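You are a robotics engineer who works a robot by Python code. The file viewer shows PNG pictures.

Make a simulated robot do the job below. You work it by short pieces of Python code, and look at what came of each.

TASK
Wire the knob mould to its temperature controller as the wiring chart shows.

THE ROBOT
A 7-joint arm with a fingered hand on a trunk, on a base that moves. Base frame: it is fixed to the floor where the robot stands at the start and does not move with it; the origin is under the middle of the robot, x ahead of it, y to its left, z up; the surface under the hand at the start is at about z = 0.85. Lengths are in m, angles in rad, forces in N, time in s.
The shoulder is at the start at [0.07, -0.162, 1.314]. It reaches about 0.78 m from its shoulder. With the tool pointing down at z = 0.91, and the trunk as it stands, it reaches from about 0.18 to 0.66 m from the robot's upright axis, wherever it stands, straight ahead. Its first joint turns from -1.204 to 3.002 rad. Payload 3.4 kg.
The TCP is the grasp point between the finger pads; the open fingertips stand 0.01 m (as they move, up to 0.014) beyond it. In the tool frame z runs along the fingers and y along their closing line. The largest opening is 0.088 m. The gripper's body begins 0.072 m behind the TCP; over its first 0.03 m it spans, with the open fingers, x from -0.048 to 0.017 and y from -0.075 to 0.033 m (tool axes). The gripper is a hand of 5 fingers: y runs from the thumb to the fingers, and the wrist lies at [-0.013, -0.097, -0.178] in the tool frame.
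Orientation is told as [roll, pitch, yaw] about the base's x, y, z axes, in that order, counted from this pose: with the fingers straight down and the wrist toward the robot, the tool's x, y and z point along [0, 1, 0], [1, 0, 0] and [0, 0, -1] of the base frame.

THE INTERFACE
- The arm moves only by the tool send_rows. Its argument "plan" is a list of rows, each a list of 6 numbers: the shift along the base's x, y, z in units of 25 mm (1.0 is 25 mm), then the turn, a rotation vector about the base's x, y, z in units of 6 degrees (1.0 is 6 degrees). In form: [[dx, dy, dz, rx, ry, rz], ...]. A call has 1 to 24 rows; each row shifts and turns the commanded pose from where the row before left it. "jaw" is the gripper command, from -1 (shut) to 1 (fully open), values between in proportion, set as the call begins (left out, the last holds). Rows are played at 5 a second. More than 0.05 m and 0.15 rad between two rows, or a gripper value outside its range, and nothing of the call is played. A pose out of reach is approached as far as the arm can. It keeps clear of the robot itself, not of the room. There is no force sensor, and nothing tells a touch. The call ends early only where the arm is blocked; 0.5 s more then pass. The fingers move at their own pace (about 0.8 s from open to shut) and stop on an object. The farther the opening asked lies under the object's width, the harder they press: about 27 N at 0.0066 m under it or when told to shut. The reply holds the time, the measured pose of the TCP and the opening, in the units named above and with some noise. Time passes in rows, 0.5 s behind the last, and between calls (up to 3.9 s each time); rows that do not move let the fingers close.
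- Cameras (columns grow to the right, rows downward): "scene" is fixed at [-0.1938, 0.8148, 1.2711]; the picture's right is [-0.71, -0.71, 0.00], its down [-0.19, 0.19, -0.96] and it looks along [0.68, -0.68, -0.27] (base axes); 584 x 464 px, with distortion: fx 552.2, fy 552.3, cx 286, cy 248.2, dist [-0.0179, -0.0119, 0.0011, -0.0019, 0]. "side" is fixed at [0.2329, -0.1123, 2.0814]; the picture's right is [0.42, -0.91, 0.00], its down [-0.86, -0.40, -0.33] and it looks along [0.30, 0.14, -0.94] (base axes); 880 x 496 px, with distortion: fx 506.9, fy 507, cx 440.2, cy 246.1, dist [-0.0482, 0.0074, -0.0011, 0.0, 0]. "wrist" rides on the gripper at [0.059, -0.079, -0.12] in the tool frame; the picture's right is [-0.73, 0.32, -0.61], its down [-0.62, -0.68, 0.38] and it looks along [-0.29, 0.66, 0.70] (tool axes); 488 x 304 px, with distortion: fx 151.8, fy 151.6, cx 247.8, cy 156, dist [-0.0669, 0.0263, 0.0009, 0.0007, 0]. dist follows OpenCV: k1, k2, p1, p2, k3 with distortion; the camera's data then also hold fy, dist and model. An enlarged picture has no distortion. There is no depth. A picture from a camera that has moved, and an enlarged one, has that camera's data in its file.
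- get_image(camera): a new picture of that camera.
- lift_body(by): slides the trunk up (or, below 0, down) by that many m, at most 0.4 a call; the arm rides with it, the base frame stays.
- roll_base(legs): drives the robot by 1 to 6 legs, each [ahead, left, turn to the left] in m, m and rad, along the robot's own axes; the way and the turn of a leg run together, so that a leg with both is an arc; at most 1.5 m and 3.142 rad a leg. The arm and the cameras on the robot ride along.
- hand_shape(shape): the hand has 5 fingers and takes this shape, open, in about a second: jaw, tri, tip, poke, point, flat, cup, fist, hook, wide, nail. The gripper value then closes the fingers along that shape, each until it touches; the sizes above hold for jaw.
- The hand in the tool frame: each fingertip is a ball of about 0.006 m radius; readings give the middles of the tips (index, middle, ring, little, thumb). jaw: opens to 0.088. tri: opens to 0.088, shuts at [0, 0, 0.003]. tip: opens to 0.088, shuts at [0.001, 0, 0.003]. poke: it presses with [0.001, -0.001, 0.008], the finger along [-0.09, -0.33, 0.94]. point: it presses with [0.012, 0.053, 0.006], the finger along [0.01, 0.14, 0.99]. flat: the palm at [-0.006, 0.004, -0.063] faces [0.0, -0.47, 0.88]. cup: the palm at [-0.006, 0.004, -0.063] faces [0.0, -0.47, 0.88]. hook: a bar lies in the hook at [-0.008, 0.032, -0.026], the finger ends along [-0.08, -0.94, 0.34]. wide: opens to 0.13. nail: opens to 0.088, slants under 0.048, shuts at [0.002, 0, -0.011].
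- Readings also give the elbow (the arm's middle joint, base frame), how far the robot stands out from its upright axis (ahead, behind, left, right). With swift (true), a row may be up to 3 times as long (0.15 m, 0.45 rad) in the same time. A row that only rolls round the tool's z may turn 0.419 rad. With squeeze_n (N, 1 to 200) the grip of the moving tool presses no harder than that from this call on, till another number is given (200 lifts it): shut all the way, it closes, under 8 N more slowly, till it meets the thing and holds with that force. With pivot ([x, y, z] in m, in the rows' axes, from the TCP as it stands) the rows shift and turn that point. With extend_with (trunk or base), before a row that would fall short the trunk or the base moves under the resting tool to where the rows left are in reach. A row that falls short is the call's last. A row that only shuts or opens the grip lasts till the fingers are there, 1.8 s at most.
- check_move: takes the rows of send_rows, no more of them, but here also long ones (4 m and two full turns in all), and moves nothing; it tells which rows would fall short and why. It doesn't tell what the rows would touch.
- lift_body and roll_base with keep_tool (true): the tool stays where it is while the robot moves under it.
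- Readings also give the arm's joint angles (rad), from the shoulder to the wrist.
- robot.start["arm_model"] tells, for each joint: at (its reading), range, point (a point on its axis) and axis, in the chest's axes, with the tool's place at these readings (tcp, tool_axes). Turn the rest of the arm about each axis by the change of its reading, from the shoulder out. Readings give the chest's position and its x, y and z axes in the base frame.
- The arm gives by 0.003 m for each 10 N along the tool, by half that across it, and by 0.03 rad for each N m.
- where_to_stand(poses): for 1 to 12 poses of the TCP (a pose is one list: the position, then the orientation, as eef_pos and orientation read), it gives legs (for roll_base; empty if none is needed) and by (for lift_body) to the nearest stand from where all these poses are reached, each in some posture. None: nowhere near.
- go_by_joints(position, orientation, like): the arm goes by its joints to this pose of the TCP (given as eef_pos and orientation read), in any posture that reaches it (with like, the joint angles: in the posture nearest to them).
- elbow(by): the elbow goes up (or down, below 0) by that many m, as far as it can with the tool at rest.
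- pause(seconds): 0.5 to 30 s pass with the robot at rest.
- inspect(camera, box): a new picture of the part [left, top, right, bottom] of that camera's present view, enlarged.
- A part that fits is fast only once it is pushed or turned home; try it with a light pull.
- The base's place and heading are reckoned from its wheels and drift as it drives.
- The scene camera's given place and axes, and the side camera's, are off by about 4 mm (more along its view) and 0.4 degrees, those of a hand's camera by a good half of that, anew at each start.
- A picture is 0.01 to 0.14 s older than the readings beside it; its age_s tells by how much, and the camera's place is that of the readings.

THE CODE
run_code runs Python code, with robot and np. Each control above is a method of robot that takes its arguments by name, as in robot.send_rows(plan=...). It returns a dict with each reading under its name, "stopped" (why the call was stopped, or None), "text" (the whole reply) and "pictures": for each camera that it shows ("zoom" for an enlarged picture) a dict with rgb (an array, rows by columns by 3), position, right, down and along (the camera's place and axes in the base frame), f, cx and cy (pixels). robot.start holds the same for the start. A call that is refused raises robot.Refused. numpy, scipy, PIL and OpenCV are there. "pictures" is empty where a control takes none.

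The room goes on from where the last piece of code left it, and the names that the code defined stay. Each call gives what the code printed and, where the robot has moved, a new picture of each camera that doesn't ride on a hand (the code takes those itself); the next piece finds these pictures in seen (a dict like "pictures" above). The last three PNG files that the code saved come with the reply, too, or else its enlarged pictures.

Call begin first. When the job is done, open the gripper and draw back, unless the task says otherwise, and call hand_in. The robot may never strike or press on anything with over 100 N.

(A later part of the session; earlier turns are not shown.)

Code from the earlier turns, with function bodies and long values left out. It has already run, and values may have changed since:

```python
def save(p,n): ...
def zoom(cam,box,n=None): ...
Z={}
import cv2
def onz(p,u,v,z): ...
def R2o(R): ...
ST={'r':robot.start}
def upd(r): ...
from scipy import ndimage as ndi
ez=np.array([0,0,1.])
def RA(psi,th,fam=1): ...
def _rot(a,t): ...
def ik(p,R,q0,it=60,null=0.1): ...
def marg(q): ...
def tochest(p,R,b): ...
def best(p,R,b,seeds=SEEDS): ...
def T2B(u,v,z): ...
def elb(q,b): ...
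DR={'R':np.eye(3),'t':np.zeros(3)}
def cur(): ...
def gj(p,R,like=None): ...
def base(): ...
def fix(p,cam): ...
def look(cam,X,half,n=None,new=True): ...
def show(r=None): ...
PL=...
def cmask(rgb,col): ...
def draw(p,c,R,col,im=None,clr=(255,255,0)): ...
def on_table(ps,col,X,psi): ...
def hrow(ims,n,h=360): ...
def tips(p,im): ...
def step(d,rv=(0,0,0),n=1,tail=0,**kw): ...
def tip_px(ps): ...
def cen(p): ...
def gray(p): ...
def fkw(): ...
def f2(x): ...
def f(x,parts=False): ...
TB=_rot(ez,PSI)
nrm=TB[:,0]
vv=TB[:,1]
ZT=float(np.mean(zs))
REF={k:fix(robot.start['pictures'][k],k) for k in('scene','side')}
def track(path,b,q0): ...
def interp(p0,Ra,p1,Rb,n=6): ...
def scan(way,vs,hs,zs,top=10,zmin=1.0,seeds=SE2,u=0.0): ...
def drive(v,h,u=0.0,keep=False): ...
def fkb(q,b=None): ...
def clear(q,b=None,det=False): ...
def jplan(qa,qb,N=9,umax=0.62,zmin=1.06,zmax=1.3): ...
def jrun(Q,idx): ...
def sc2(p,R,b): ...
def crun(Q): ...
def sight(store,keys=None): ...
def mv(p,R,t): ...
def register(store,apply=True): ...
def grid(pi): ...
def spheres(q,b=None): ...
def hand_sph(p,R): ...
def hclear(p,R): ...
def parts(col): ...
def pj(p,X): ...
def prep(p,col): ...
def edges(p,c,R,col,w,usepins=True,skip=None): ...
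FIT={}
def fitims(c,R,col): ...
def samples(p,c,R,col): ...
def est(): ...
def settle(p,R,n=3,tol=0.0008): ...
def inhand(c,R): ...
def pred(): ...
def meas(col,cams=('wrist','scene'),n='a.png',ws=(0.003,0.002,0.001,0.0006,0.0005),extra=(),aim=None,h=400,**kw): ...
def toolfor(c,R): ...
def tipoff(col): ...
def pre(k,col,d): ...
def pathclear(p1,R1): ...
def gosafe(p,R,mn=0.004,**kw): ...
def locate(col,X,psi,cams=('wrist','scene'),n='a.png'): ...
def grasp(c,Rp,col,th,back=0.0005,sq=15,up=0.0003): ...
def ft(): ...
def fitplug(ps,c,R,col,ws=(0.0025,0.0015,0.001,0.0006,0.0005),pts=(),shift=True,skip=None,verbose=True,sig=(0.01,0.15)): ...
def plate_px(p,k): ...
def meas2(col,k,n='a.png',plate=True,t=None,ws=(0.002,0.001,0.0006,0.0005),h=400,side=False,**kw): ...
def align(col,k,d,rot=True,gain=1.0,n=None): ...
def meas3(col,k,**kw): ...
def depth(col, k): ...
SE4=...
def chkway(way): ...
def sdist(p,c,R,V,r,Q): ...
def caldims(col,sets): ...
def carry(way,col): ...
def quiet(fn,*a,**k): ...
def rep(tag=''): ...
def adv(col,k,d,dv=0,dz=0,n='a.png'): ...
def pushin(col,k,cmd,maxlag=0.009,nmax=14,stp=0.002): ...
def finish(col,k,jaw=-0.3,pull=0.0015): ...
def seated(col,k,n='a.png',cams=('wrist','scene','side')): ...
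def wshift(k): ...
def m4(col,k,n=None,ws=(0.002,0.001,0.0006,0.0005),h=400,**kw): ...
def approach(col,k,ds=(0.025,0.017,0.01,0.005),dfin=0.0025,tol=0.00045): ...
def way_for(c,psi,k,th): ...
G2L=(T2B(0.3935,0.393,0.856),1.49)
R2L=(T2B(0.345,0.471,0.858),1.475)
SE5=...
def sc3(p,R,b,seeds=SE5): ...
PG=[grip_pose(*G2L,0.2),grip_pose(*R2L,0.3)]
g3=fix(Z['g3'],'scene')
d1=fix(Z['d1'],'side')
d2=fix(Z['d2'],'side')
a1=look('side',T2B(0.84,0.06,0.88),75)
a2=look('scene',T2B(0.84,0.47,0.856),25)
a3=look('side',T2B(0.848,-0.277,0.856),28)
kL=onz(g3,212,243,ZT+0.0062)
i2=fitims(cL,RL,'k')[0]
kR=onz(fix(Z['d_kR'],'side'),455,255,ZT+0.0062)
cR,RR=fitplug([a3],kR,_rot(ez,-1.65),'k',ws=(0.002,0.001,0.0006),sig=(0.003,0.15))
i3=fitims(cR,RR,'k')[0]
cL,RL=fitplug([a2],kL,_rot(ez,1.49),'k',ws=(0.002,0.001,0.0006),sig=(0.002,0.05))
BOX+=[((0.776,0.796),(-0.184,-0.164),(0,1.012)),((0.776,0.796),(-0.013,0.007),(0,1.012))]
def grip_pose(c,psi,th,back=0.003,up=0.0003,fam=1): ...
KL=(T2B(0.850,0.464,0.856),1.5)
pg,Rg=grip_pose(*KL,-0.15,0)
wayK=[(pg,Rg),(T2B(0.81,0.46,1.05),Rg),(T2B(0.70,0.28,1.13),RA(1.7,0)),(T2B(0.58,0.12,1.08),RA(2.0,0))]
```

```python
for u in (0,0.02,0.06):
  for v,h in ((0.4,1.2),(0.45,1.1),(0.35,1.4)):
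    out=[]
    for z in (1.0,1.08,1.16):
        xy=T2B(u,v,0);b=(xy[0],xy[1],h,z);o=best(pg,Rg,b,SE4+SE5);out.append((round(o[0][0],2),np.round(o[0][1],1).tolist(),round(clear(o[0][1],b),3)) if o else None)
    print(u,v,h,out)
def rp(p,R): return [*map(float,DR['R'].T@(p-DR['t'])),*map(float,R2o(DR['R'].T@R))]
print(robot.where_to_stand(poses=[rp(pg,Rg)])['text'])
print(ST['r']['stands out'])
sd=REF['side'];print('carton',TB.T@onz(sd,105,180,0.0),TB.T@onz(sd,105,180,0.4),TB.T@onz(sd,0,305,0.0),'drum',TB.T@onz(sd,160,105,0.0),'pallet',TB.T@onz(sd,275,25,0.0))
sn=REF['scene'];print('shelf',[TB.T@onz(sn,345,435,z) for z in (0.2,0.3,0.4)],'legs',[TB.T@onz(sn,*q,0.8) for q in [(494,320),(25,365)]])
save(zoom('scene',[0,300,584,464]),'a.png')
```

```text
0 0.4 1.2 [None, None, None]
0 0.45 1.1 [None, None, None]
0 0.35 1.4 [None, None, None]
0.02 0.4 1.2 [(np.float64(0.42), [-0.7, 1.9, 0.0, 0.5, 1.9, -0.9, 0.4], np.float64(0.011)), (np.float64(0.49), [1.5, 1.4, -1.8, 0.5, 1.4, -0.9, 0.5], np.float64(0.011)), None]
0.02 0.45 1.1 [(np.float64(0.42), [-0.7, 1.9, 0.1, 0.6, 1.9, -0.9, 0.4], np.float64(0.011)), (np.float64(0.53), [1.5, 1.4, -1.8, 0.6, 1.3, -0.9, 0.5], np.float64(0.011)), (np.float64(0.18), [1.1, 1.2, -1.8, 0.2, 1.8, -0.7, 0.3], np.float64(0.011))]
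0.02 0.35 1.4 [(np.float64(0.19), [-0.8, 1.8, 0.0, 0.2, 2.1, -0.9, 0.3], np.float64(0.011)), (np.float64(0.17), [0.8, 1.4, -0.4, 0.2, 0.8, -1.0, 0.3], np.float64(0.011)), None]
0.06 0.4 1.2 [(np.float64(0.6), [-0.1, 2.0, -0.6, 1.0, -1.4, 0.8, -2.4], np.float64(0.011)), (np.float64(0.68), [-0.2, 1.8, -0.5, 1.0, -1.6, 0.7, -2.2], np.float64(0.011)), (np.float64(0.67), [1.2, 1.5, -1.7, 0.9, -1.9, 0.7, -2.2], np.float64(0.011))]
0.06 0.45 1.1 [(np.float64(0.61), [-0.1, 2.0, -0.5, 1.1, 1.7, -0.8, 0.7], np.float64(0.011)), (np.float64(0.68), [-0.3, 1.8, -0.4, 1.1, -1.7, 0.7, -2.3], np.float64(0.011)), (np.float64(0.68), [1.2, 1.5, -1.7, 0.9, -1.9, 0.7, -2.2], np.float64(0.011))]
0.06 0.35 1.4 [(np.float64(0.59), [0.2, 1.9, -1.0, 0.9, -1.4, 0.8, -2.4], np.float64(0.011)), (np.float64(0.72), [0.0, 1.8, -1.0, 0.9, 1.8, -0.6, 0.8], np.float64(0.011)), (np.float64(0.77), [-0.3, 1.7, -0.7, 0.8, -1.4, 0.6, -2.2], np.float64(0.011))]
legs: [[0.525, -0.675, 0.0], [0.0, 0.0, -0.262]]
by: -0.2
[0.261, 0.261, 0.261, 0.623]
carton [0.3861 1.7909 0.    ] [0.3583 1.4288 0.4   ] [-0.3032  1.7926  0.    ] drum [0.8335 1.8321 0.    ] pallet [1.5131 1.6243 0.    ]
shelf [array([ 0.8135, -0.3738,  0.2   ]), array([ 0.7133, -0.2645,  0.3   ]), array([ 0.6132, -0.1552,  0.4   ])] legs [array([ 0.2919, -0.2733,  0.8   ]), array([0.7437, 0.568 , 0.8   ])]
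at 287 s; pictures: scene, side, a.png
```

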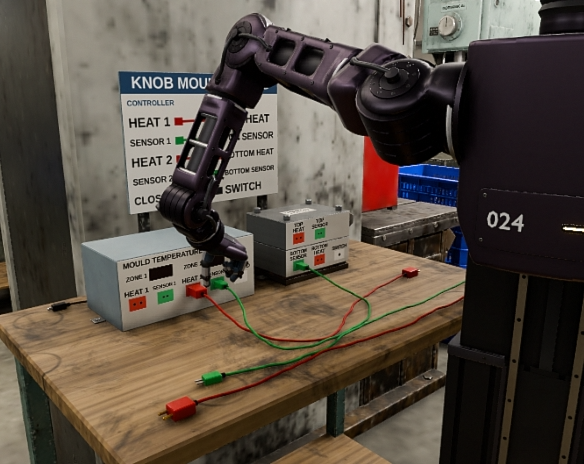

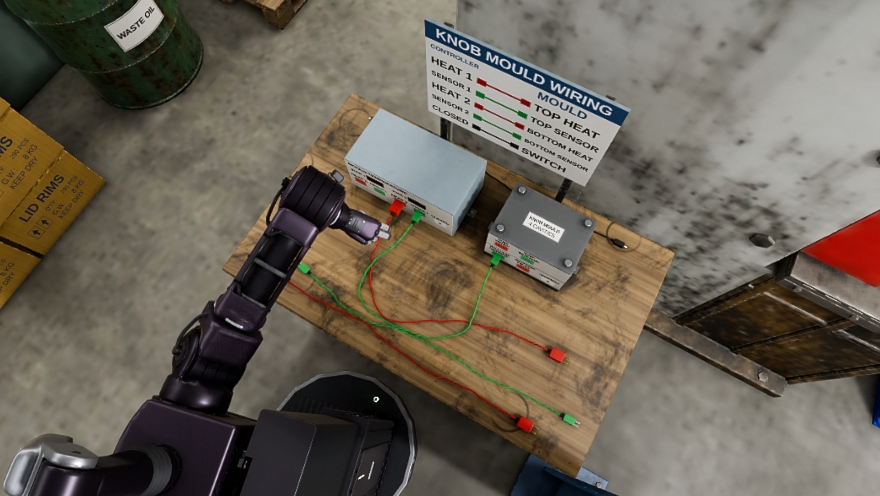

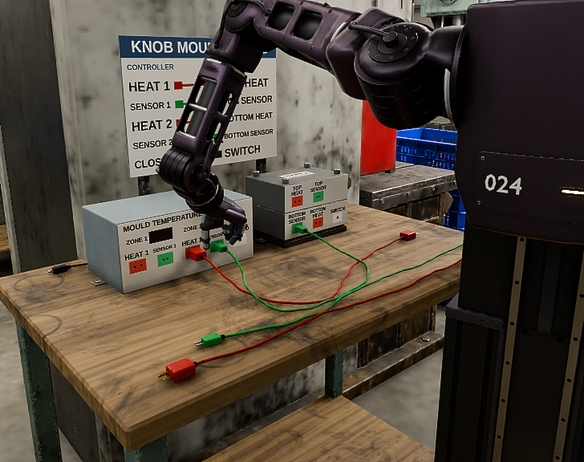

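```python
wayK=[(pg,Rg),(T2B(0.81,0.46,1.05),Rg),(T2B(0.70,0.28,1.13),RA(1.6,-0.15)),(T2B(0.58,0.12,1.08),RA(1.8,-0.15)),(T2B(0.53,0.09,0.865),RA(1.9,-0.15))]
SE6=[np.array(s) for s in ([1.3,1.4,-1.7,0.6,1.3,-0.9,0.5],[0,1.7,-0.5,0.6,1.7,-0.9,0.5],[1.2,1.5,-1.7,0.9,-1.9,0.7,-2.2])]
res=scan(wayK,[0.35,0.42,0.5],[1.0,1.2],[1.08,1.13],top=8,seeds=SE6,u=0.025)
```

```text
-1.0 (0.35, 1.0, 1.08) [1.5, 0.9, -1.6, 0.2, -1.9, 0.9, -2.7] [1.3, 2.6, -1.8, 2.0, -1.6, 0.5, -3.0] [1.06 1.14]
-1.0 (0.35, 1.0, 1.08) [1.5, 0.9, -1.6, 0.2, 1.3, -0.9, 0.4] [1.9, 2.6, -1.5, 2.1, 1.3, -1.2, -0.2] [1.06 1.  ]
-1.0 (0.35, 1.2, 1.08) [1.4, 1.3, -1.7, 0.5, 1.3, -0.9, 0.6] [2.2, 2.6, -1.1, 2.1, 1.3, -1.4, -0.4] [1.07 0.94]
-1.0 (0.35, 1.2, 1.08) [1.5, 1.3, -1.7, 0.5, -1.8, 0.9, -2.6] [2.0, 2.6, -1.3, 2.1, -1.8, 1.4, -3.0] [1.07 0.98]
-1.0 (0.35, 1.2, 1.13) [1.2, 1.2, -1.6, 0.2, -1.7, 0.8, -2.7] [1.3, 2.6, -2.1, 2.0, -1.5, 0.3, -3.0] [1.08 1.19]
-1.0 (0.35, 1.2, 1.13) [1.2, 1.2, -1.6, 0.2, 1.5, -0.8, 0.4] [2.4, 2.6, -1.1, 2.2, 1.3, -1.4, -0.5] [1.08 0.96]
-1.0 (0.42, 1.0, 1.08) [1.5, 1.2, -1.7, 0.6, 1.3, -0.9, 0.6] [2.1, 2.6, -1.3, 1.8, 1.3, -1.4, -0.6] [1.07 0.95]
-1.0 (0.42, 1.0, 1.08) [1.5, 1.2, -1.7, 0.6, -1.9, 0.9, -2.6] [1.8, 2.6, -1.6, 1.8, -1.6, 1.1, -3.0] [1.07 1.04]
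at 287 s; pictures: none, as the robot has not moved
```

```python
def sim(seq,q):
    out=[]
    for (b0,p0,Ra),(b1,p1,Rb) in zip(seq[:-1],seq[1:]):
        ms=[];cl=[]
        for t,(p,R) in zip(np.linspace(0,1,6)[1:],interp(p0,Ra,p1,Rb,5)):
            b=np.array(b0)+(np.array(b1)-b0)*t;xy=T2B(b[0],b[1],0);bb=(xy[0],xy[1],b[2],b[3])
            q,e=ik(*tochest(p,R,bb),q,14);ms.append(marg(q) if e<0.003 else -1);cl.append(clear(q,bb))
        print(np.round(b1,2).tolist(),np.round(TB.T@p1,2),'m',round(min(ms),2),'clr',round(min(cl),3),np.round(q,1).tolist())
    return q
b1=(0.025,0.42,1.15,1.08);b2=(0.025,0.42,1.15,1.25);b3=(0.0,0.05,1.15,1.25);b4=(0,0.0,1.15,1.3)
xy=T2B(*b1[:2],0);q0,e=ik(*tochest(pg,Rg,(xy[0],xy[1],*b1[2:])),SE6[0]);print(q0,e)
q=sim([(b1,pg,Rg),(b1,T2B(0.855,0.46,0.95),Rg),(b1,T2B(0.85,0.42,1.02),Rg),(b2,T2B(0.78,0.38,1.06),Rg),(b2,T2B(0.66,0.22,1.1),RA(1.6,-.15)),(b3,T2B(0.66,0.22,1.1),RA(1.6,-.15)),(b3,T2B(0.56,0.1,1.0),RA(1.9,-.15)),(b4,T2B(0.53,0.09,0.865),RA(2.1,-.15))],q0)
```

```text
[ 1.4236  1.4367 -1.6234  0.6483  1.2585 -0.9267  0.5557] 2.2732920882491565e-12
[0.02, 0.42, 1.15, 1.08] [0.86 0.46 0.95] m 0.27 clr 0.016 [1.8, 1.4, -1.6, 0.6, 1.1, -1.1, 0.4]
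[0.02, 0.42, 1.15, 1.08] [0.85 0.42 1.02] m 0.13 clr 0.042 [2.2, 1.4, -1.7, 0.5, 0.9, -1.3, 0.2]
[0.02, 0.42, 1.15, 1.25] [0.78 0.38 1.06] m 0.07 clr 0.065 [1.6, 1.9, -1.6, 1.3, 1.0, -1.1, 0.7]
[0.02, 0.42, 1.15, 1.25] [0.66 0.22 1.1 ] m 0.04 clr 0.068 [1.2, 2.5, -1.6, 1.7, 1.4, -0.8, 0.4]
[0.0, 0.05, 1.15, 1.25] [0.66 0.22 1.1 ] m 0.01 clr 0.15 [0.2, 1.7, -0.2, 1.7, 1.1, -1.4, 1.2]
[0.0, 0.05, 1.15, 1.25] [0.56 0.1  1.  ] m 0.27 clr 0.091 [0.5, 2.1, -1.3, 2.2, 0.5, -0.7, 1.8]
[0.0, 0.0, 1.15, 1.3] [0.53 0.09 0.86] m 0.3 clr 0.058 [0.4, 1.6, -1.6, 1.9, -0.1, -0.8, 2.1]
at 287 s; pictures: none, as the robot has not moved
```

```python
gosafe(T2B(0.52,0.3,1.0),RA(0.2,0.2));gosafe(T2B(0.56,0.4,1.08),RA(0.9,0.0));show()
drive(0.42,1.15,u=0.0);show()
p=T2B(0.6,0.5,1.1);R=RA(1.5,-0.1)
for m,q in best(p,R,base(),SE6): print(round(m,2),np.round(q,2),elb(q,base()))
```

```text
t 289.8 uvz [0.5599 0.4006 1.0792] ori [-0.006  -0.006  -0.6681] w 0.0381 q [0.52, 2.31, -1.33, 1.92, -1.7, 1.17, -0.86]  
base uv [-0.002   0.4141  0.    ] (np.float64(1.1568619497548207), np.float64(1.2565331063500926))
t 293.1 uvz [0.5936 0.2905 1.0785] ori [-0.001  -0.003  -1.2661] w 0.0381 q [0.52, 2.31, -1.34, 1.92, -1.7, 1.16, -0.85]  
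0.32 [ 0.27  2.24 -0.84  2.07  1.18 -0.91  1.7 ] [0.4255 0.285  1.4321]
0.29 [ 0.54  2.11 -0.91  2.07 -2.    1.12 -1.55] [0.4336 0.25   1.3866]
0.23 [ 0.63  2.08 -0.94  2.07  1.12 -1.18  1.56] [0.4357 0.2422 1.3721]
at 293 s; pictures: scene, side
```

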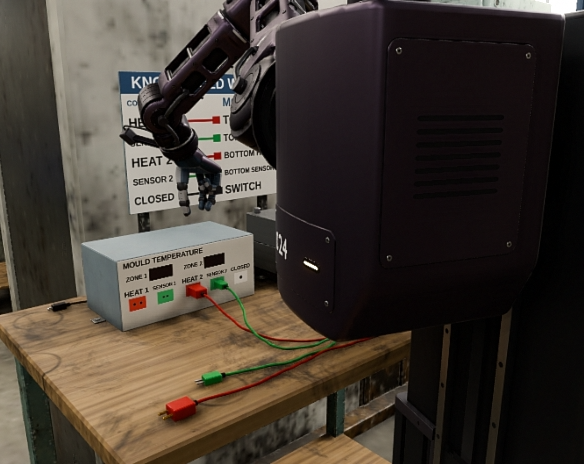

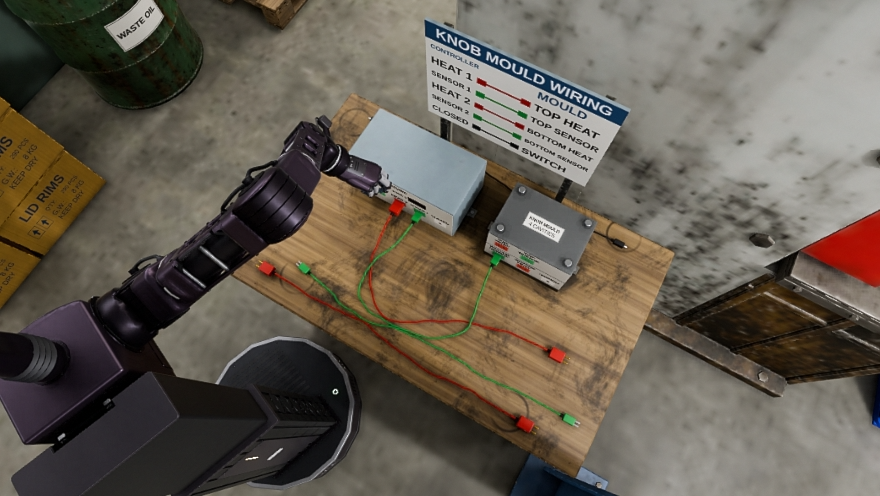

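```python
qa=np.array(ST['r']['joint angles'])
p=T2B(0.6,0.52,1.12);R=RA(1.5,-0.1)
qb,e=ik(*tochest(p,R,base()),[0.27,2.2,-0.84,2.0,1.18,-0.91,1.7]);print(qb,e)
Q=jplan(qa,qb,N=10,umax=0.66,zmin=1.1,zmax=1.3)
```

```text
[ 0.264   2.2253 -0.7272  2.0426  1.2617 -0.998   1.6354] 1.4441629957022105e-16
[ 0.52  2.31 -1.34  1.92 -1.7   1.16 -0.85] [0.59 0.29 1.08] [0.37 0.26 1.42] 0.151
[ 0.49  2.37 -1.29  1.87 -1.42  0.98 -0.6 ] [0.61 0.33 1.1 ] [0.36 0.27 1.44] 0.158
[ 0.45  2.37 -1.29  1.84 -1.13  0.78 -0.34] [0.62 0.37 1.1 ] [0.37 0.27 1.44] 0.147
[ 0.4   2.37 -1.29  1.85 -0.83  0.57 -0.09] [0.63 0.41 1.1 ] [0.37 0.28 1.45] 0.141
[ 0.36  2.37 -1.28  1.9  -0.53  0.36  0.16] [0.63 0.44 1.1 ] [0.37 0.29 1.45] 0.14
[ 0.32  2.36 -1.25  1.96 -0.22  0.14  0.41] [0.64 0.46 1.1 ] [0.38 0.3  1.45] 0.15
[ 0.29  2.34 -1.18  2.01  0.08 -0.08  0.66] [0.64 0.48 1.1 ] [0.38 0.31 1.45] 0.166
[ 0.28  2.32 -1.09  2.06  0.39 -0.31  0.9 ] [0.64 0.49 1.11] [0.39 0.31 1.44] 0.182
[ 0.27  2.29 -0.98  2.08  0.69 -0.54  1.15] [0.63 0.5  1.11] [0.39 0.31 1.44] 0.193
[ 0.27  2.26 -0.85  2.07  0.98 -0.77  1.39] [0.62 0.51 1.11] [0.4  0.32 1.44] 0.199
[ 0.26  2.23 -0.73  2.04  1.26 -1.    1.64] [0.6  0.52 1.12] [0.4  0.32 1.43] 0.203
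at 293 s; pictures: none, as the robot has not moved
```

```python
def jrun(Q,idx,tol=0.9):
    for i in idx:
        p,R,_=fkb(Q[i])
        try: gj(p,R,Q[i]);show()
        except robot.Refused as e: print(i,'refused',e);return False
        if np.abs(np.array(ST['r']['joint angles'])-Q[i])[3:].max()>tol:print('posture differs');return False
    return True
jrun(Q,[3,8,10])
```

```text
t 294.7 uvz [0.6298 0.4065 1.0997] ori [ 0.027   0.904  -2.5741] w 0.0382 q [0.39, 2.38, -1.28, 1.87, -0.83, 0.56, -0.08]  
t 296.9 uvz [0.6333 0.5065 1.1077] ori [-0.532  -0.019   0.8289] w 0.0382 q [0.28, 2.28, -0.97, 2.09, 0.7, -0.56, 1.13]  
t 298.7 uvz [0.6008 0.5221 1.1185] ori [-0.104   0.001  -0.0681] w 0.0382 q [0.28, 2.22, -0.72, 2.05, 1.25, -1.02, 1.64]
at 299 s; pictures: scene, side
```

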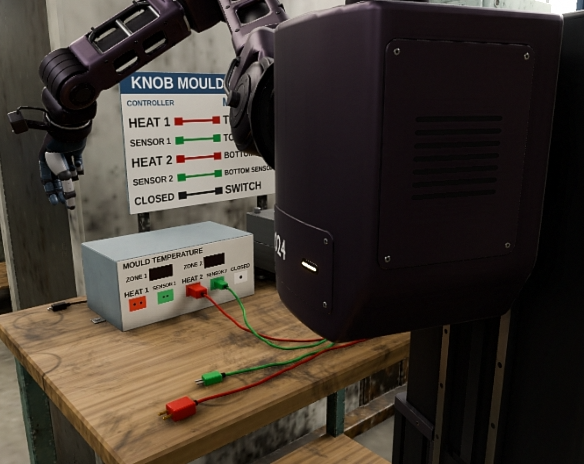

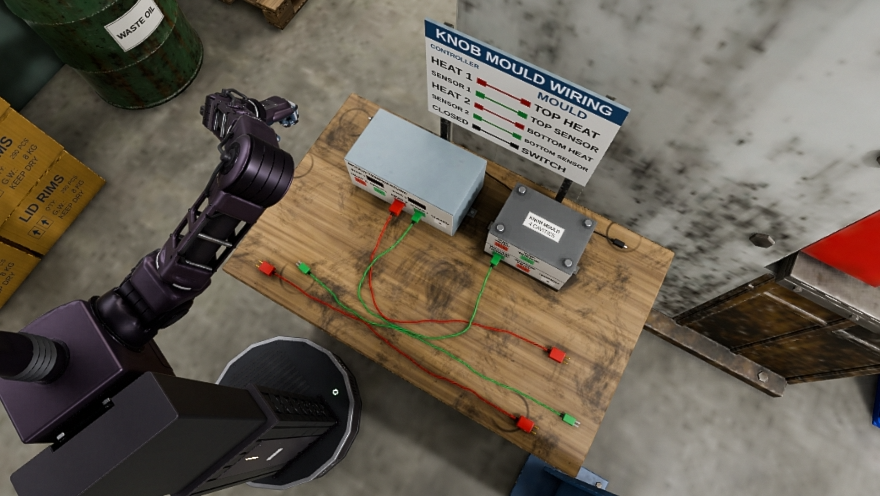

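```python
st=[]
gosafe(T2B(0.52,0.3,1.0),RA(1.3,0.0));show();sight(st,['h1','s1','th','ts','bh'])
gosafe(T2B(0.55,0.22,0.99),RA(1.2,0.0));show();sight(st,['h1','s1','th','ts','bh'])
register(st,apply=len(st)>=3);save(REF['wrist'],'a.png');b=base();print(TB.T@np.r_[b[:2],0],b[2:])
```

```text
t 301.1 uvz [0.5203 0.2982 1.    ] ori [ 0.007   0.002  -0.2701] w 0.0382 q [0.88, 2.46, -1.92, 2.3, 0.39, -0.69, 2.11]  
[('h1', 829), ('s1', 793)]
t 302.4 uvz [0.5485 0.2196 0.9904] ori [ 0.003   0.     -0.3731] w 0.0382 q [0.91, 2.47, -2.04, 2.05, 0.42, -0.48, 2.08]  
[('h1', 845), ('s1', 812)]
drift uvz [ 0.002  -0.0108 -0.001 ] yaw -0.006 rms 0.8 4
[0.001  0.4063 0.    ] (np.float64(1.1513449218775682), np.float64(1.2556602373080274))
at 302 s; pictures: scene, side, a.png
```

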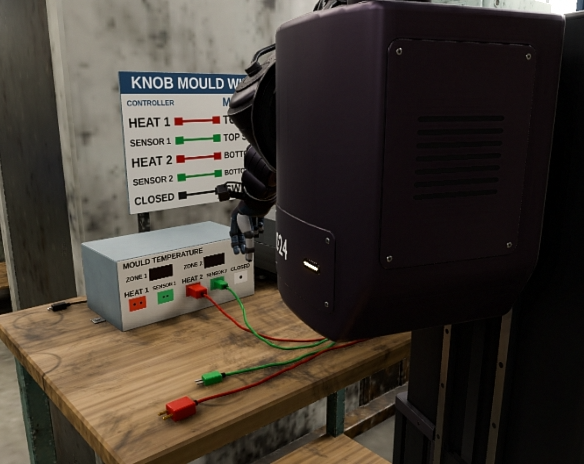

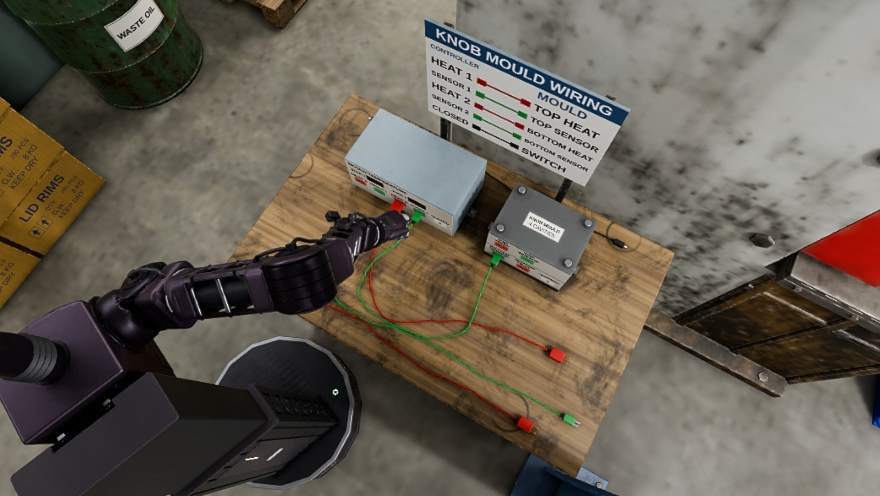

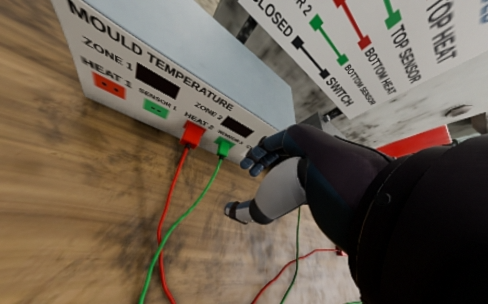

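```python
gosafe(T2B(0.57,0.45,1.06),RA(1.45,-0.1));gosafe(T2B(0.72,0.53,1.12),RA(1.5,-0.15));show()
drive(0.42,1.15,u=0.026)
upd(robot.lift_body(by=-0.155));show();print(ST['r']['elbow'],clear(np.array(ST['r']['joint angles']),det=True))
chkway([(pg+0.04*vv+[0,0,0.08],Rg),(pg+[0,0,0.04],Rg),(pg,Rg),(T2B(0.855,0.46,0.95),Rg)])
```

```text
t 306.6 uvz [0.7228 0.5303 1.1221] ori [-0.148 -0.005 -0.068] w 0.0382 q [0.02, 1.92, -0.34, 1.44, 1.29, -1.12, 1.17]  
base uv [0.0269 0.4202 0.    ] (np.float64(1.1515684628618958), np.float64(1.2560602373080274))
t 310.5 uvz [0.7487 0.5437 0.9657] ori [-0.147 -0.006 -0.066] w 0.0382 q [0.02, 1.93, -0.35, 1.44, 1.29, -1.12, 1.17]  
[0.5163, 0.3179, 1.2012] (np.float64(0.10818399670553769), (np.int64(1), np.int64(18)))
n/leg 6 every row is in reach
at 310 s; pictures: scene, side
```

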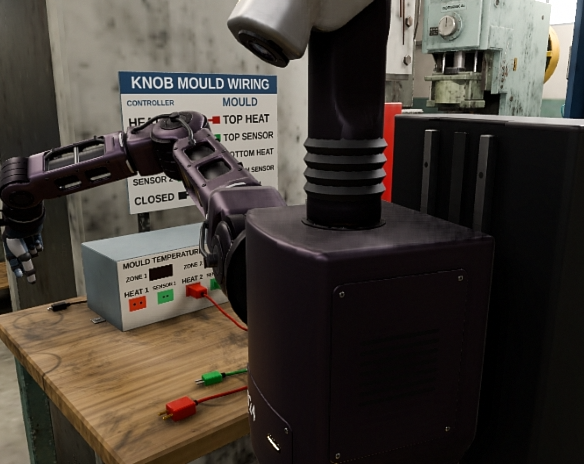

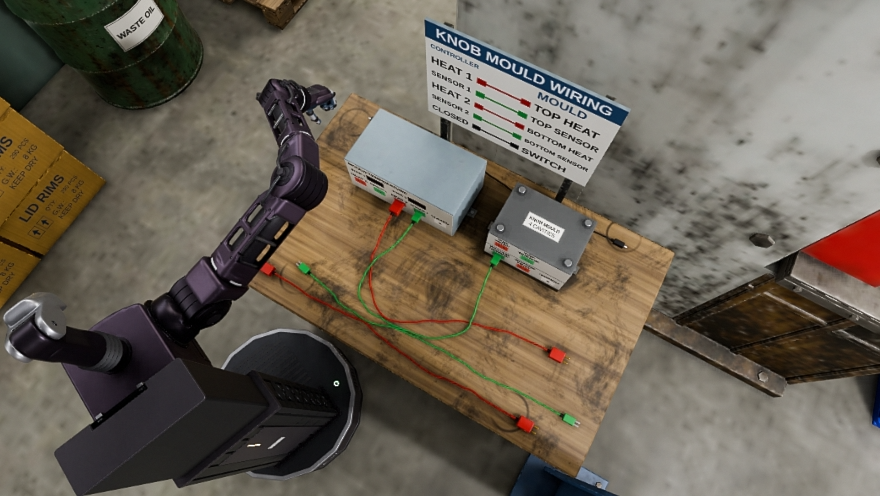

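```python
gosafe(pg+0.03*vv+[0,0,0.06],Rg,jaw=-0.25);show();print(clear(np.array(ST['r']['joint angles']),det=True))
pw=look('wrist',KL[0],46);ps=look('scene',KL[0],25)
def kmask(p,X):
    a=cv2.GaussianBlur(p['rgb'].astype(np.float32),(0,0),1.0);return a.max(2)<55
hrow([draw(p,KL[0],_rot(ez,1.5),'k') for p in(pw,ps)],'a.png',400)
```

```text
t 312.6 uvz [0.8489 0.4953 0.922 ] ori [-0.147  0.001 -0.069] w 0.0335 q [-0.83, 1.85, 0.25, 0.71, 1.65, -0.85, 0.63]  
(np.float64(0.05423959510113652), (np.int64(1), np.int64(18)))
at 313 s; pictures: scene, side, a.png
```

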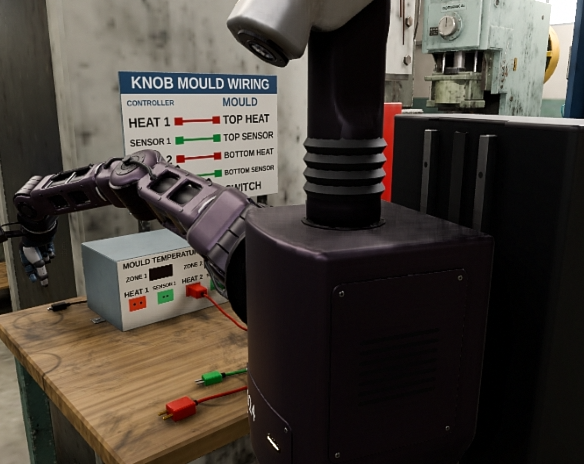

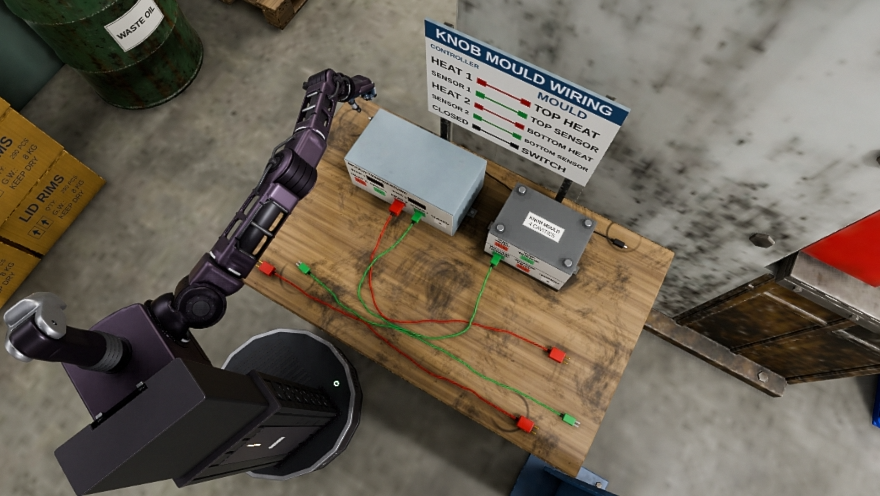

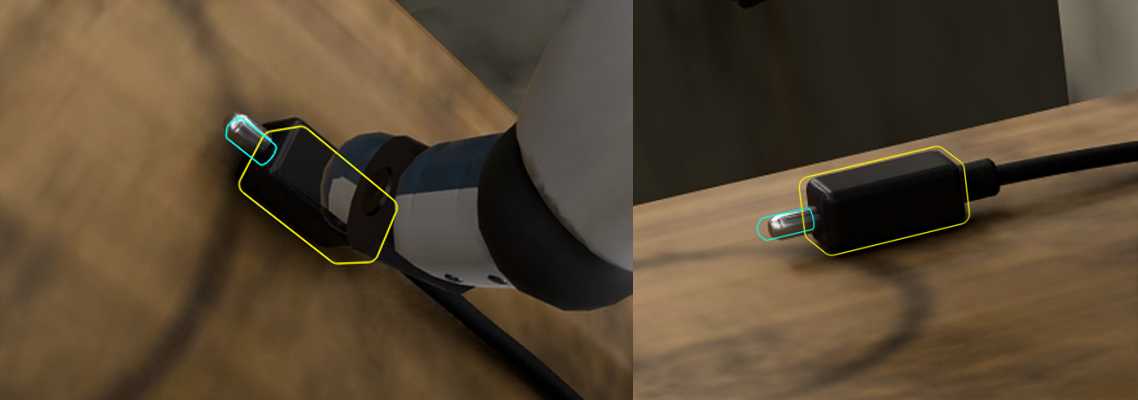

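```python
gosafe(pg+0.002*vv+[0,0,0.03],Rg);show();print(clear(np.array(ST['r']['joint angles']),det=True))
PL['k'].update(d=(0.028,0.014,0.014),pl=0.009)
pw=look('wrist',KL[0],46);ps=look('scene',KL[0],25)
c,Rp=fitplug([pw,ps],KL[0],_rot(ez,1.5),'k',ws=(0.002,0.0015,0.001,0.0006),sig=(0.004,0.03));sets=[(FIT['ps'],FIT['E'],c,Rp)]
c_,R_=fitplug([a3],kR+[0,0,0.001],_rot(ez,-1.65),'k',ws=(0.002,0.001,0.0006),sig=(0.001,0.02));sets.append((FIT['ps'],FIT['E'],c_,R_))
caldims('k',sets)
c,Rp=fitplug([pw,ps],c,Rp,'k',ws=(0.001,0.0006),sig=(0.004,0.05));hrow(fitims(c,Rp,'k'),'a.png',400)
```

```text
t 313.4 uvz [0.8494 0.4636 0.8903] ori [-0.153 -0.003 -0.075] w 0.0338 q [-0.83, 1.78, 0.23, 0.73, 1.61, -0.78, 0.64]  
(np.float64(0.018225683116121036), (np.int64(1), np.int64(17)))
plug uvz [0.8505 0.4637 0.8549] rpy [-0.104 -0.014  1.594] n [(36, 11), (56, 20)] med 0.077 along -1.6 perp [-0.2 -1.7  0.8]
plug uvz [ 0.8499 -0.2779  0.8554] rpy [ 0.045  0.013 -1.563] n [(53, 20)] med 0.044 along 0.0 perp [0. 0. 0.]
[28.13 13.96 14.72  2.33  8.95  4.29  4.6   0.  ] med 0.03945483307235759
plug uvz [0.8501 0.4637 0.855 ] rpy [-0.066 -0.006  1.579] n [(24, 11), (56, 20)] med 0.04 along -1.9 perp [-0. -0.  0.]
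at 313 s; pictures: scene, side, a.png
```

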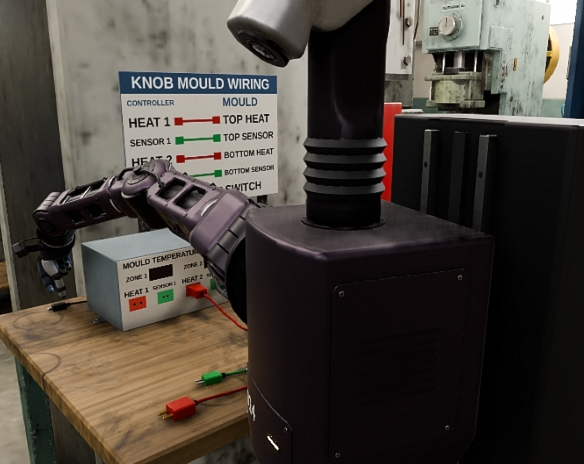

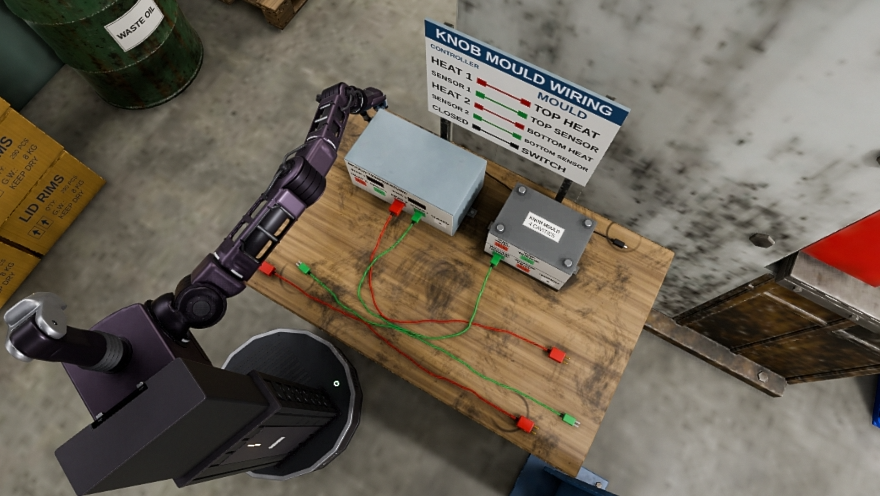

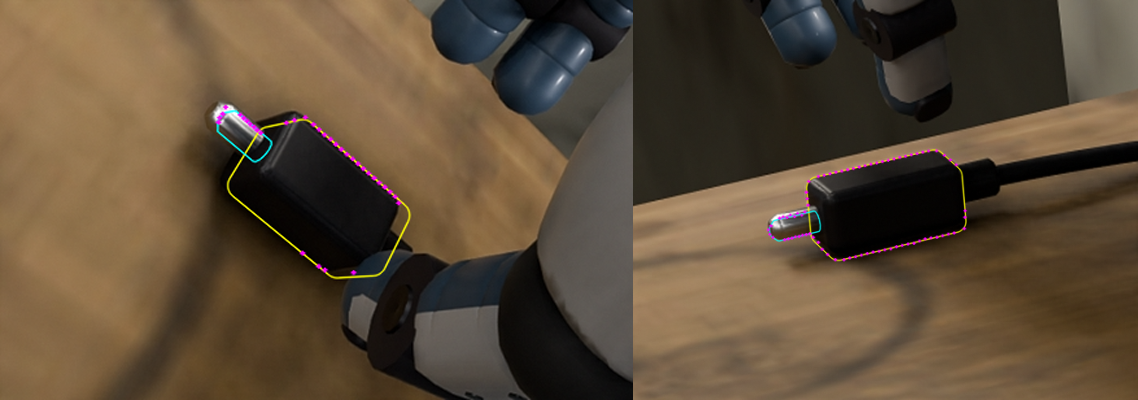

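```python
PL['k'].update(d=(0.028,0.014,0.014),pl=0.009,pw=(0.0044,0.0044),rr=0.0022)
DR['t']=DR['t']+TB@np.array([-0.0002,-0.0017,0]);FIT['sh']=np.zeros(3)
c=T2B(0.8503,0.4637,0.856);Rp=_rot(ez,1.505)
grasp(c,Rp,'k',-0.15,back=0.0,sq=15)
step([0,0,0.012],n=3,tail=2);ft();upd(robot.pause(seconds=1));ft()
c_,R_=pred();hrow([draw(look(k,c_,h_),c_,R_,'k') for k,h_ in(('wrist',46),('scene',40))],'a.png',400)
```

```text
clear [0.035 0.019 0.017 0.028 0.108]
settle err [ 0.  -0.8 -0.3]
t 317.7 uvz [0.8502 0.4647 0.8641] ori [-0.153 -0.004 -0.067] w 0.0338 q [-1.03, 1.79, 0.28, 0.71, 1.72, -0.69, 0.65]  
in hand [0.3 0.  8.1] [-3.138  0.153 -0.001]
0.0083 [[0.0076, 0.009, 0.0041], [-0.0077, 0.0108, 0.0023], [-0.0006, -0.0111, 0.0019]]
w 0.0081 [[6.5, 8.4, 3.5], [-7.8, 10.6, 2.7], [-1.0, -11.3, 1.8]]
w 0.0081 [[6.5, 8.4, 3.5], [-7.8, 10.6, 2.7], [-1.0, -11.3, 1.8]]
at 322 s; pictures: scene, side, a.png
```

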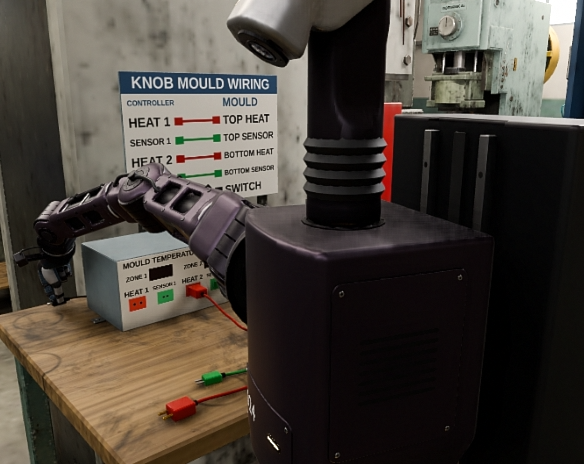

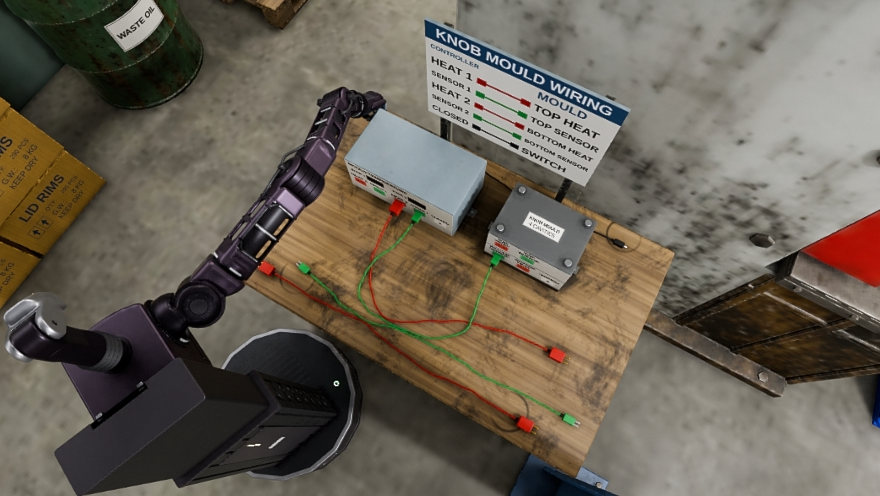

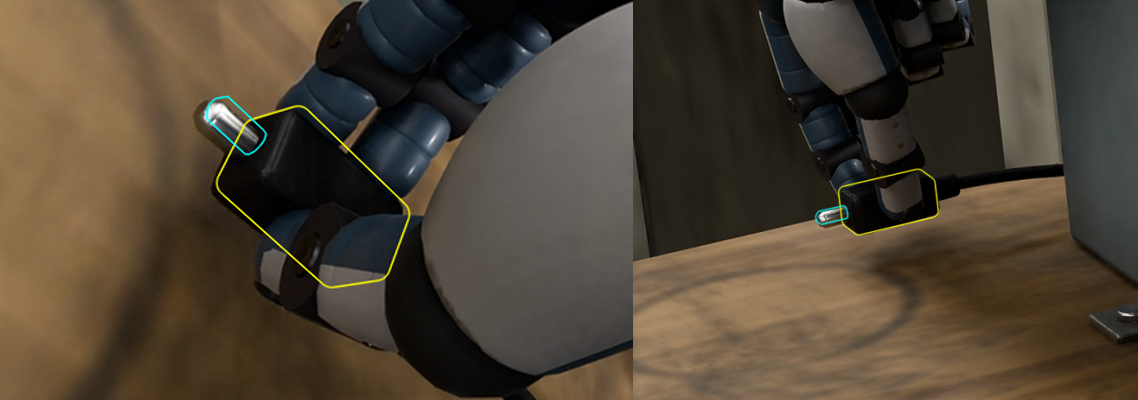

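```python
def kRpos(X=T2B(0.85,-0.26,0.856)):
    p=look('side',X,45);m=ndi.binary_opening(kmask(p,X),np.ones((31,31)));lab,n=ndi.label(m);o=[]
    for i in range(1,n+1):
        ys,xs=np.nonzero(lab==i);Y=TB.T@onz(p,xs.mean(),ys.mean(),0.858)
        if 3000<len(ys)<12000:o.append(np.round(Y[:2],3).tolist())
    print('kR',o);return p
def lift(by): 
    r=upd(robot.lift_body(by=by))
    if r['stopped']:print('STOPPED',r['stopped'])
kRpos()
lift(0.05);step(-0.006*vv);show();kRpos()
lift(0.04);step(-0.016*vv,n=2);show();kRpos()
lift(0.045);step(-0.035*vv-0.012*nrm,n=3);show();ft();p=kRpos()
hrow([p['rgb'],look('scene',cur()[0],60)['rgb']],'a.png',400)
```

```text
kR [[0.848, -0.271]]
t 324.1 uvz [0.8509 0.4598 0.9235] ori [-0.15  -0.005 -0.067] w 0.0081 q [-0.93, 1.77, 0.24, 0.72, 1.67, -0.73, 0.64]  
kR [[0.848, -0.265]]
t 326.0 uvz [0.8517 0.4419 0.963 ] ori [-0.151 -0.003 -0.068] w 0.0081 q [-0.83, 1.72, 0.24, 0.73, 1.59, -0.75, 0.62]  
kR [[0.847, -0.258]]
t 328.2 uvz [0.8396 0.4076 1.0103] ori [-0.149 -0.005 -0.068] w 0.0088 q [-0.44, 1.4, 0.6, 0.88, 0.92, -1.06, 0.5]  
w 0.0088 [[6.5, 8.4, 3.5], [-6.6, 9.7, 3.0], [-0.2, -11.9, 2.2]]
kR [[0.848, -0.259]]
at 328 s; pictures: scene, side, a.png
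```

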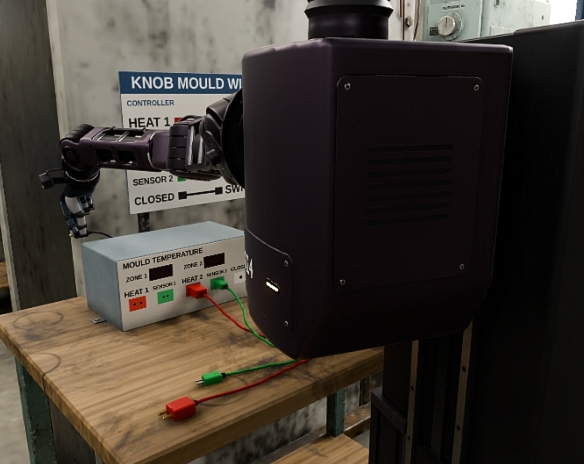

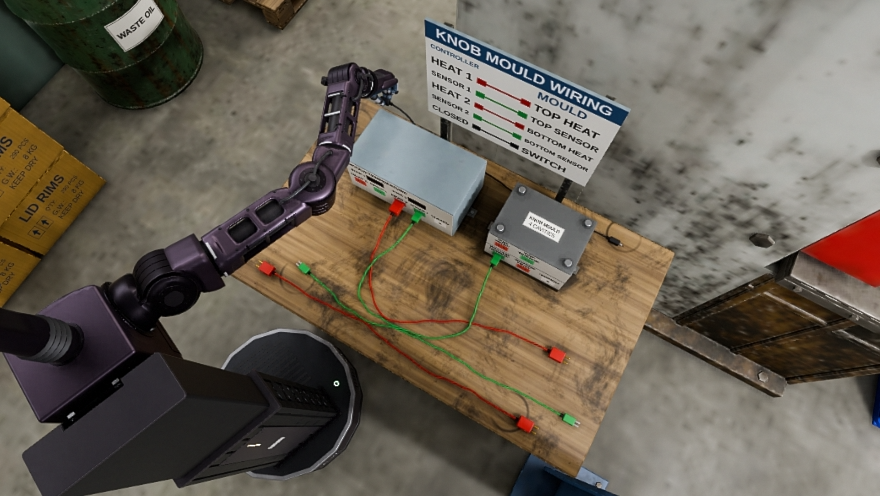

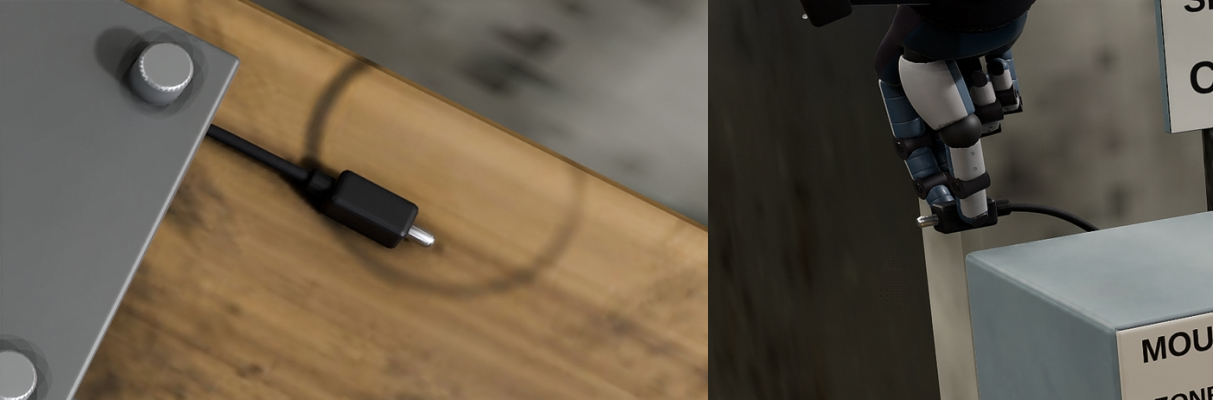

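```python
R=cur()[1]
gosafe(T2B(0.79,0.35,1.02),R,step=0.015);lift(0.035);show();kRpos()
gosafe(T2B(0.73,0.24,1.05),RA(1.55,-0.1),step=0.015);show();ft();kRpos()
print(ST['r']['elbow'],base())
```

```text
t 331.4 uvz [0.7889 0.3505 1.0508] ori [-0.151 -0.003 -0.068] w 0.0088 q [-0.74, 1.11, 1.19, 1.27, 0.71, -1.29, 0.42]  
kR [[0.849, -0.28]]
t 333.6 uvz [0.7295 0.2399 1.051 ] ori [-0.094  0.001 -0.024] w 0.0081 q [-0.87, 0.82, 1.54, 1.4, 0.82, -1.32, 0.1]  
w 0.0081 [[8.9, 8.6, 3.1], [-8.7, 9.8, 2.7], [-0.3, -10.4, 2.9]]
kR [[0.849, -0.28]]
[0.401, 0.1863, 1.1516] (np.float64(0.06007905491915311), np.float64(0.4145847108092483), np.float64(1.1515684628618958), np.float64(1.2739602373080274))
at 334 s; pictures: scene, side, 927_zoom.png, 930_zoom.png
```

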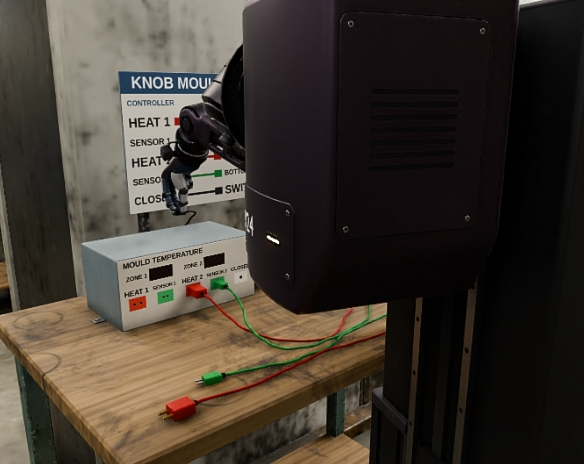

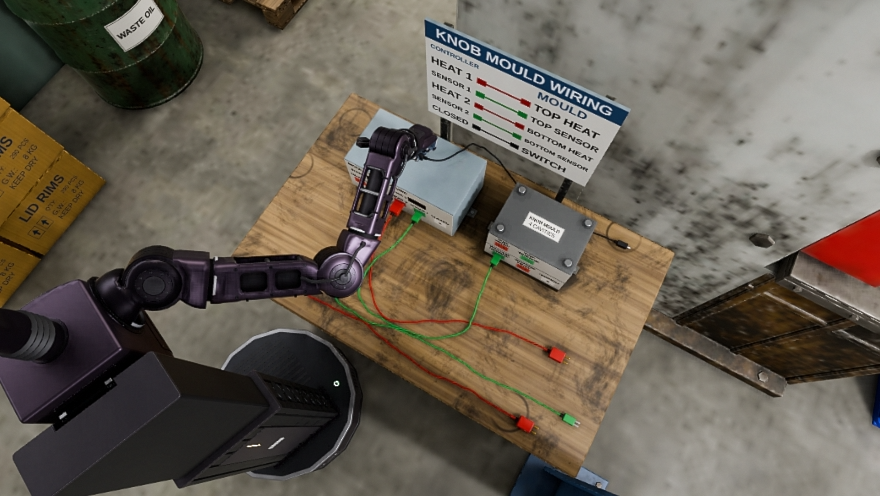

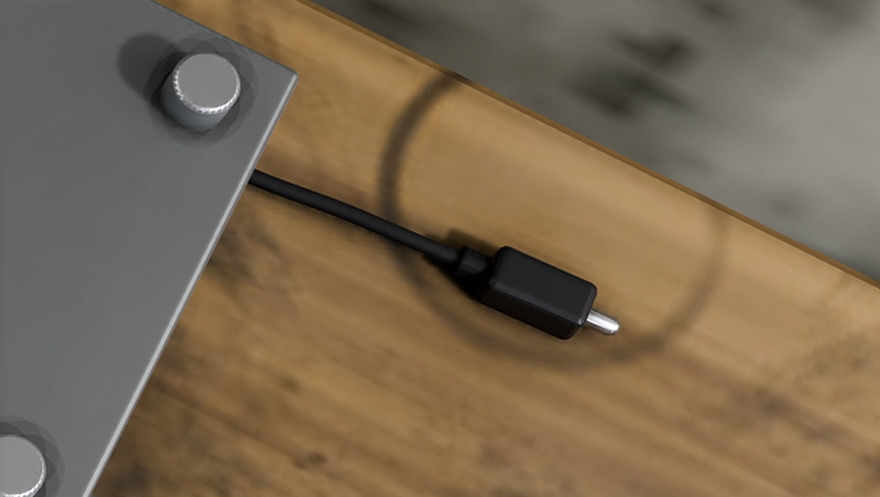

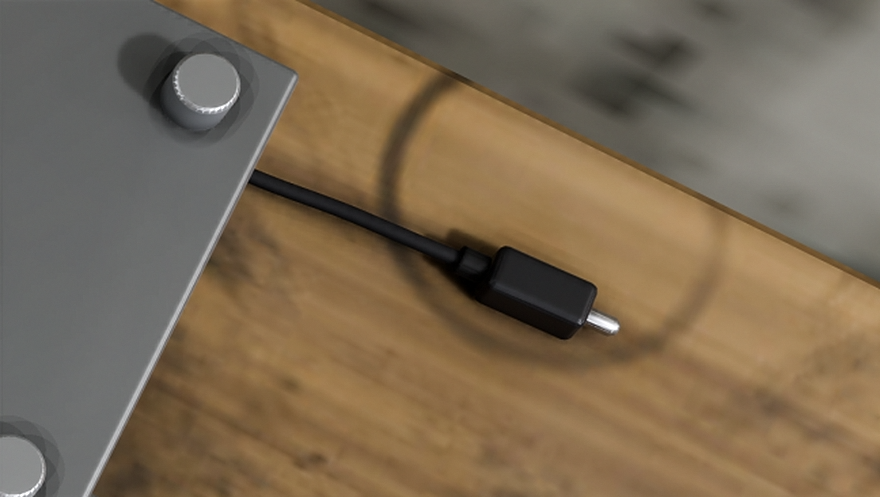

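```python
p0,Ra=cur();q0=np.array(ST['r']['joint angles'])
bA=(0.026,0.42,1.15,1.274)
for bB in [(0.0,0.15,1.15,1.274),(0.0,0.1,0.9,1.274)]:
    print();q=sim([(bA,p0,Ra),(bB,p0,Ra),(bB,T2B(0.63,0.12,1.04),RA(1.8,-.1)),(bB,T2B(0.56,0.08,0.95),RA(2.0,-.15)),(bB,T2B(0.54,0.08,0.865),RA(2.1,-.15))],q0)
```

```text
[0.0, 0.15, 1.15, 1.27] [0.73 0.24 1.05] m 0.1 clr 0.08 [-0.8, 1.4, 0.8, 1.4, 0.8, -1.3, 0.9]
[0.0, 0.15, 1.15, 1.27] [0.63 0.12 1.04] m 0.08 clr 0.097 [-1.0, 0.8, 1.3, 1.9, 0.8, -1.3, 0.5]
[0.0, 0.15, 1.15, 1.27] [0.56 0.08 0.95] m 0.13 clr 0.061 [-0.9, 0.4, 1.2, 2.0, 0.8, -1.1, 0.0]
[0.0, 0.15, 1.15, 1.27] [0.54 0.08 0.86] m 0.3 clr 0.058 [-0.7, 0.2, 1.1, 1.9, 0.8, -1.0, -0.3]

[0.0, 0.1, 0.9, 1.27] [0.73 0.24 1.05] m 0.11 clr 0.08 [-1.0, 2.2, 0.3, 1.3, 1.4, -0.8, 1.3]
[0.0, 0.1, 0.9, 1.27] [0.63 0.12 1.04] m 0.31 clr 0.097 [0.1, 2.0, -0.7, 1.9, 0.9, -0.7, 1.4]
[0.0, 0.1, 0.9, 1.27] [0.56 0.08 0.95] m 0.4 clr 0.061 [0.3, 1.9, -1.2, 2.1, 0.2, -0.7, 1.8]
[0.0, 0.1, 0.9, 1.27] [0.54 0.08 0.86] m 0.42 clr 0.058 [0.3, 1.6, -1.3, 2.0, -0.1, -0.7, 1.9]
at 334 s; pictures: none, as the robot has not moved
```

```python
r=upd(robot.elbow(by=0.1));show();print(r['elbow'])
r=drive(0.25,1.15,u=0.0,keep=True);show();ft();print(r['elbow'])
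r=drive(0.1,1.0,u=0.0,keep=True);show();ft();print(r['elbow']);save(kRpos(),'a.png')
```

```text
t 334.4 uvz [0.7292 0.2403 1.0509] ori [-0.096  0.003 -0.024] w 0.0082 q [-1.16, 0.83, 1.49, 1.41, 1.0, -1.14, 0.26]  
[0.391, 0.1631, 1.1944]
base uv [0.0007 0.2533 0.    ] (np.float64(1.1583223332303376), np.float64(1.2722602373080274))
t 338.5 uvz [0.7306 0.2481 1.0518] ori [-0.097  0.002 -0.018] w 0.0086 q [-1.06, 1.14, 1.21, 1.48, 0.87, -1.23, 0.72]  
w 0.0086 [[4.8, 9.0, 3.3], [-8.2, 8.4, 2.8], [-1.1, -10.6, 1.5]]
[0.4292, 0.0608, 1.216]
base uv [0.0013 0.1003 0.    ] (np.float64(1.008267746422223), np.float64(1.2656602373080275))
t 343.6 uvz [0.7315 0.253  1.0511] ori [-0.098  0.004 -0.009] w 0.0074 q [-1.1, 1.87, 0.78, 1.32, 1.12, -1.06, 1.21]  
w 0.0074 [[8.4, 7.7, 3.0], [-8.2, 8.4, 2.8], [-0.2, -12.2, 2.3]]
[0.4836, 0.0118, 1.2964]
kR [[0.85, -0.275]]
at 344 s; pictures: scene, side, a.png
```

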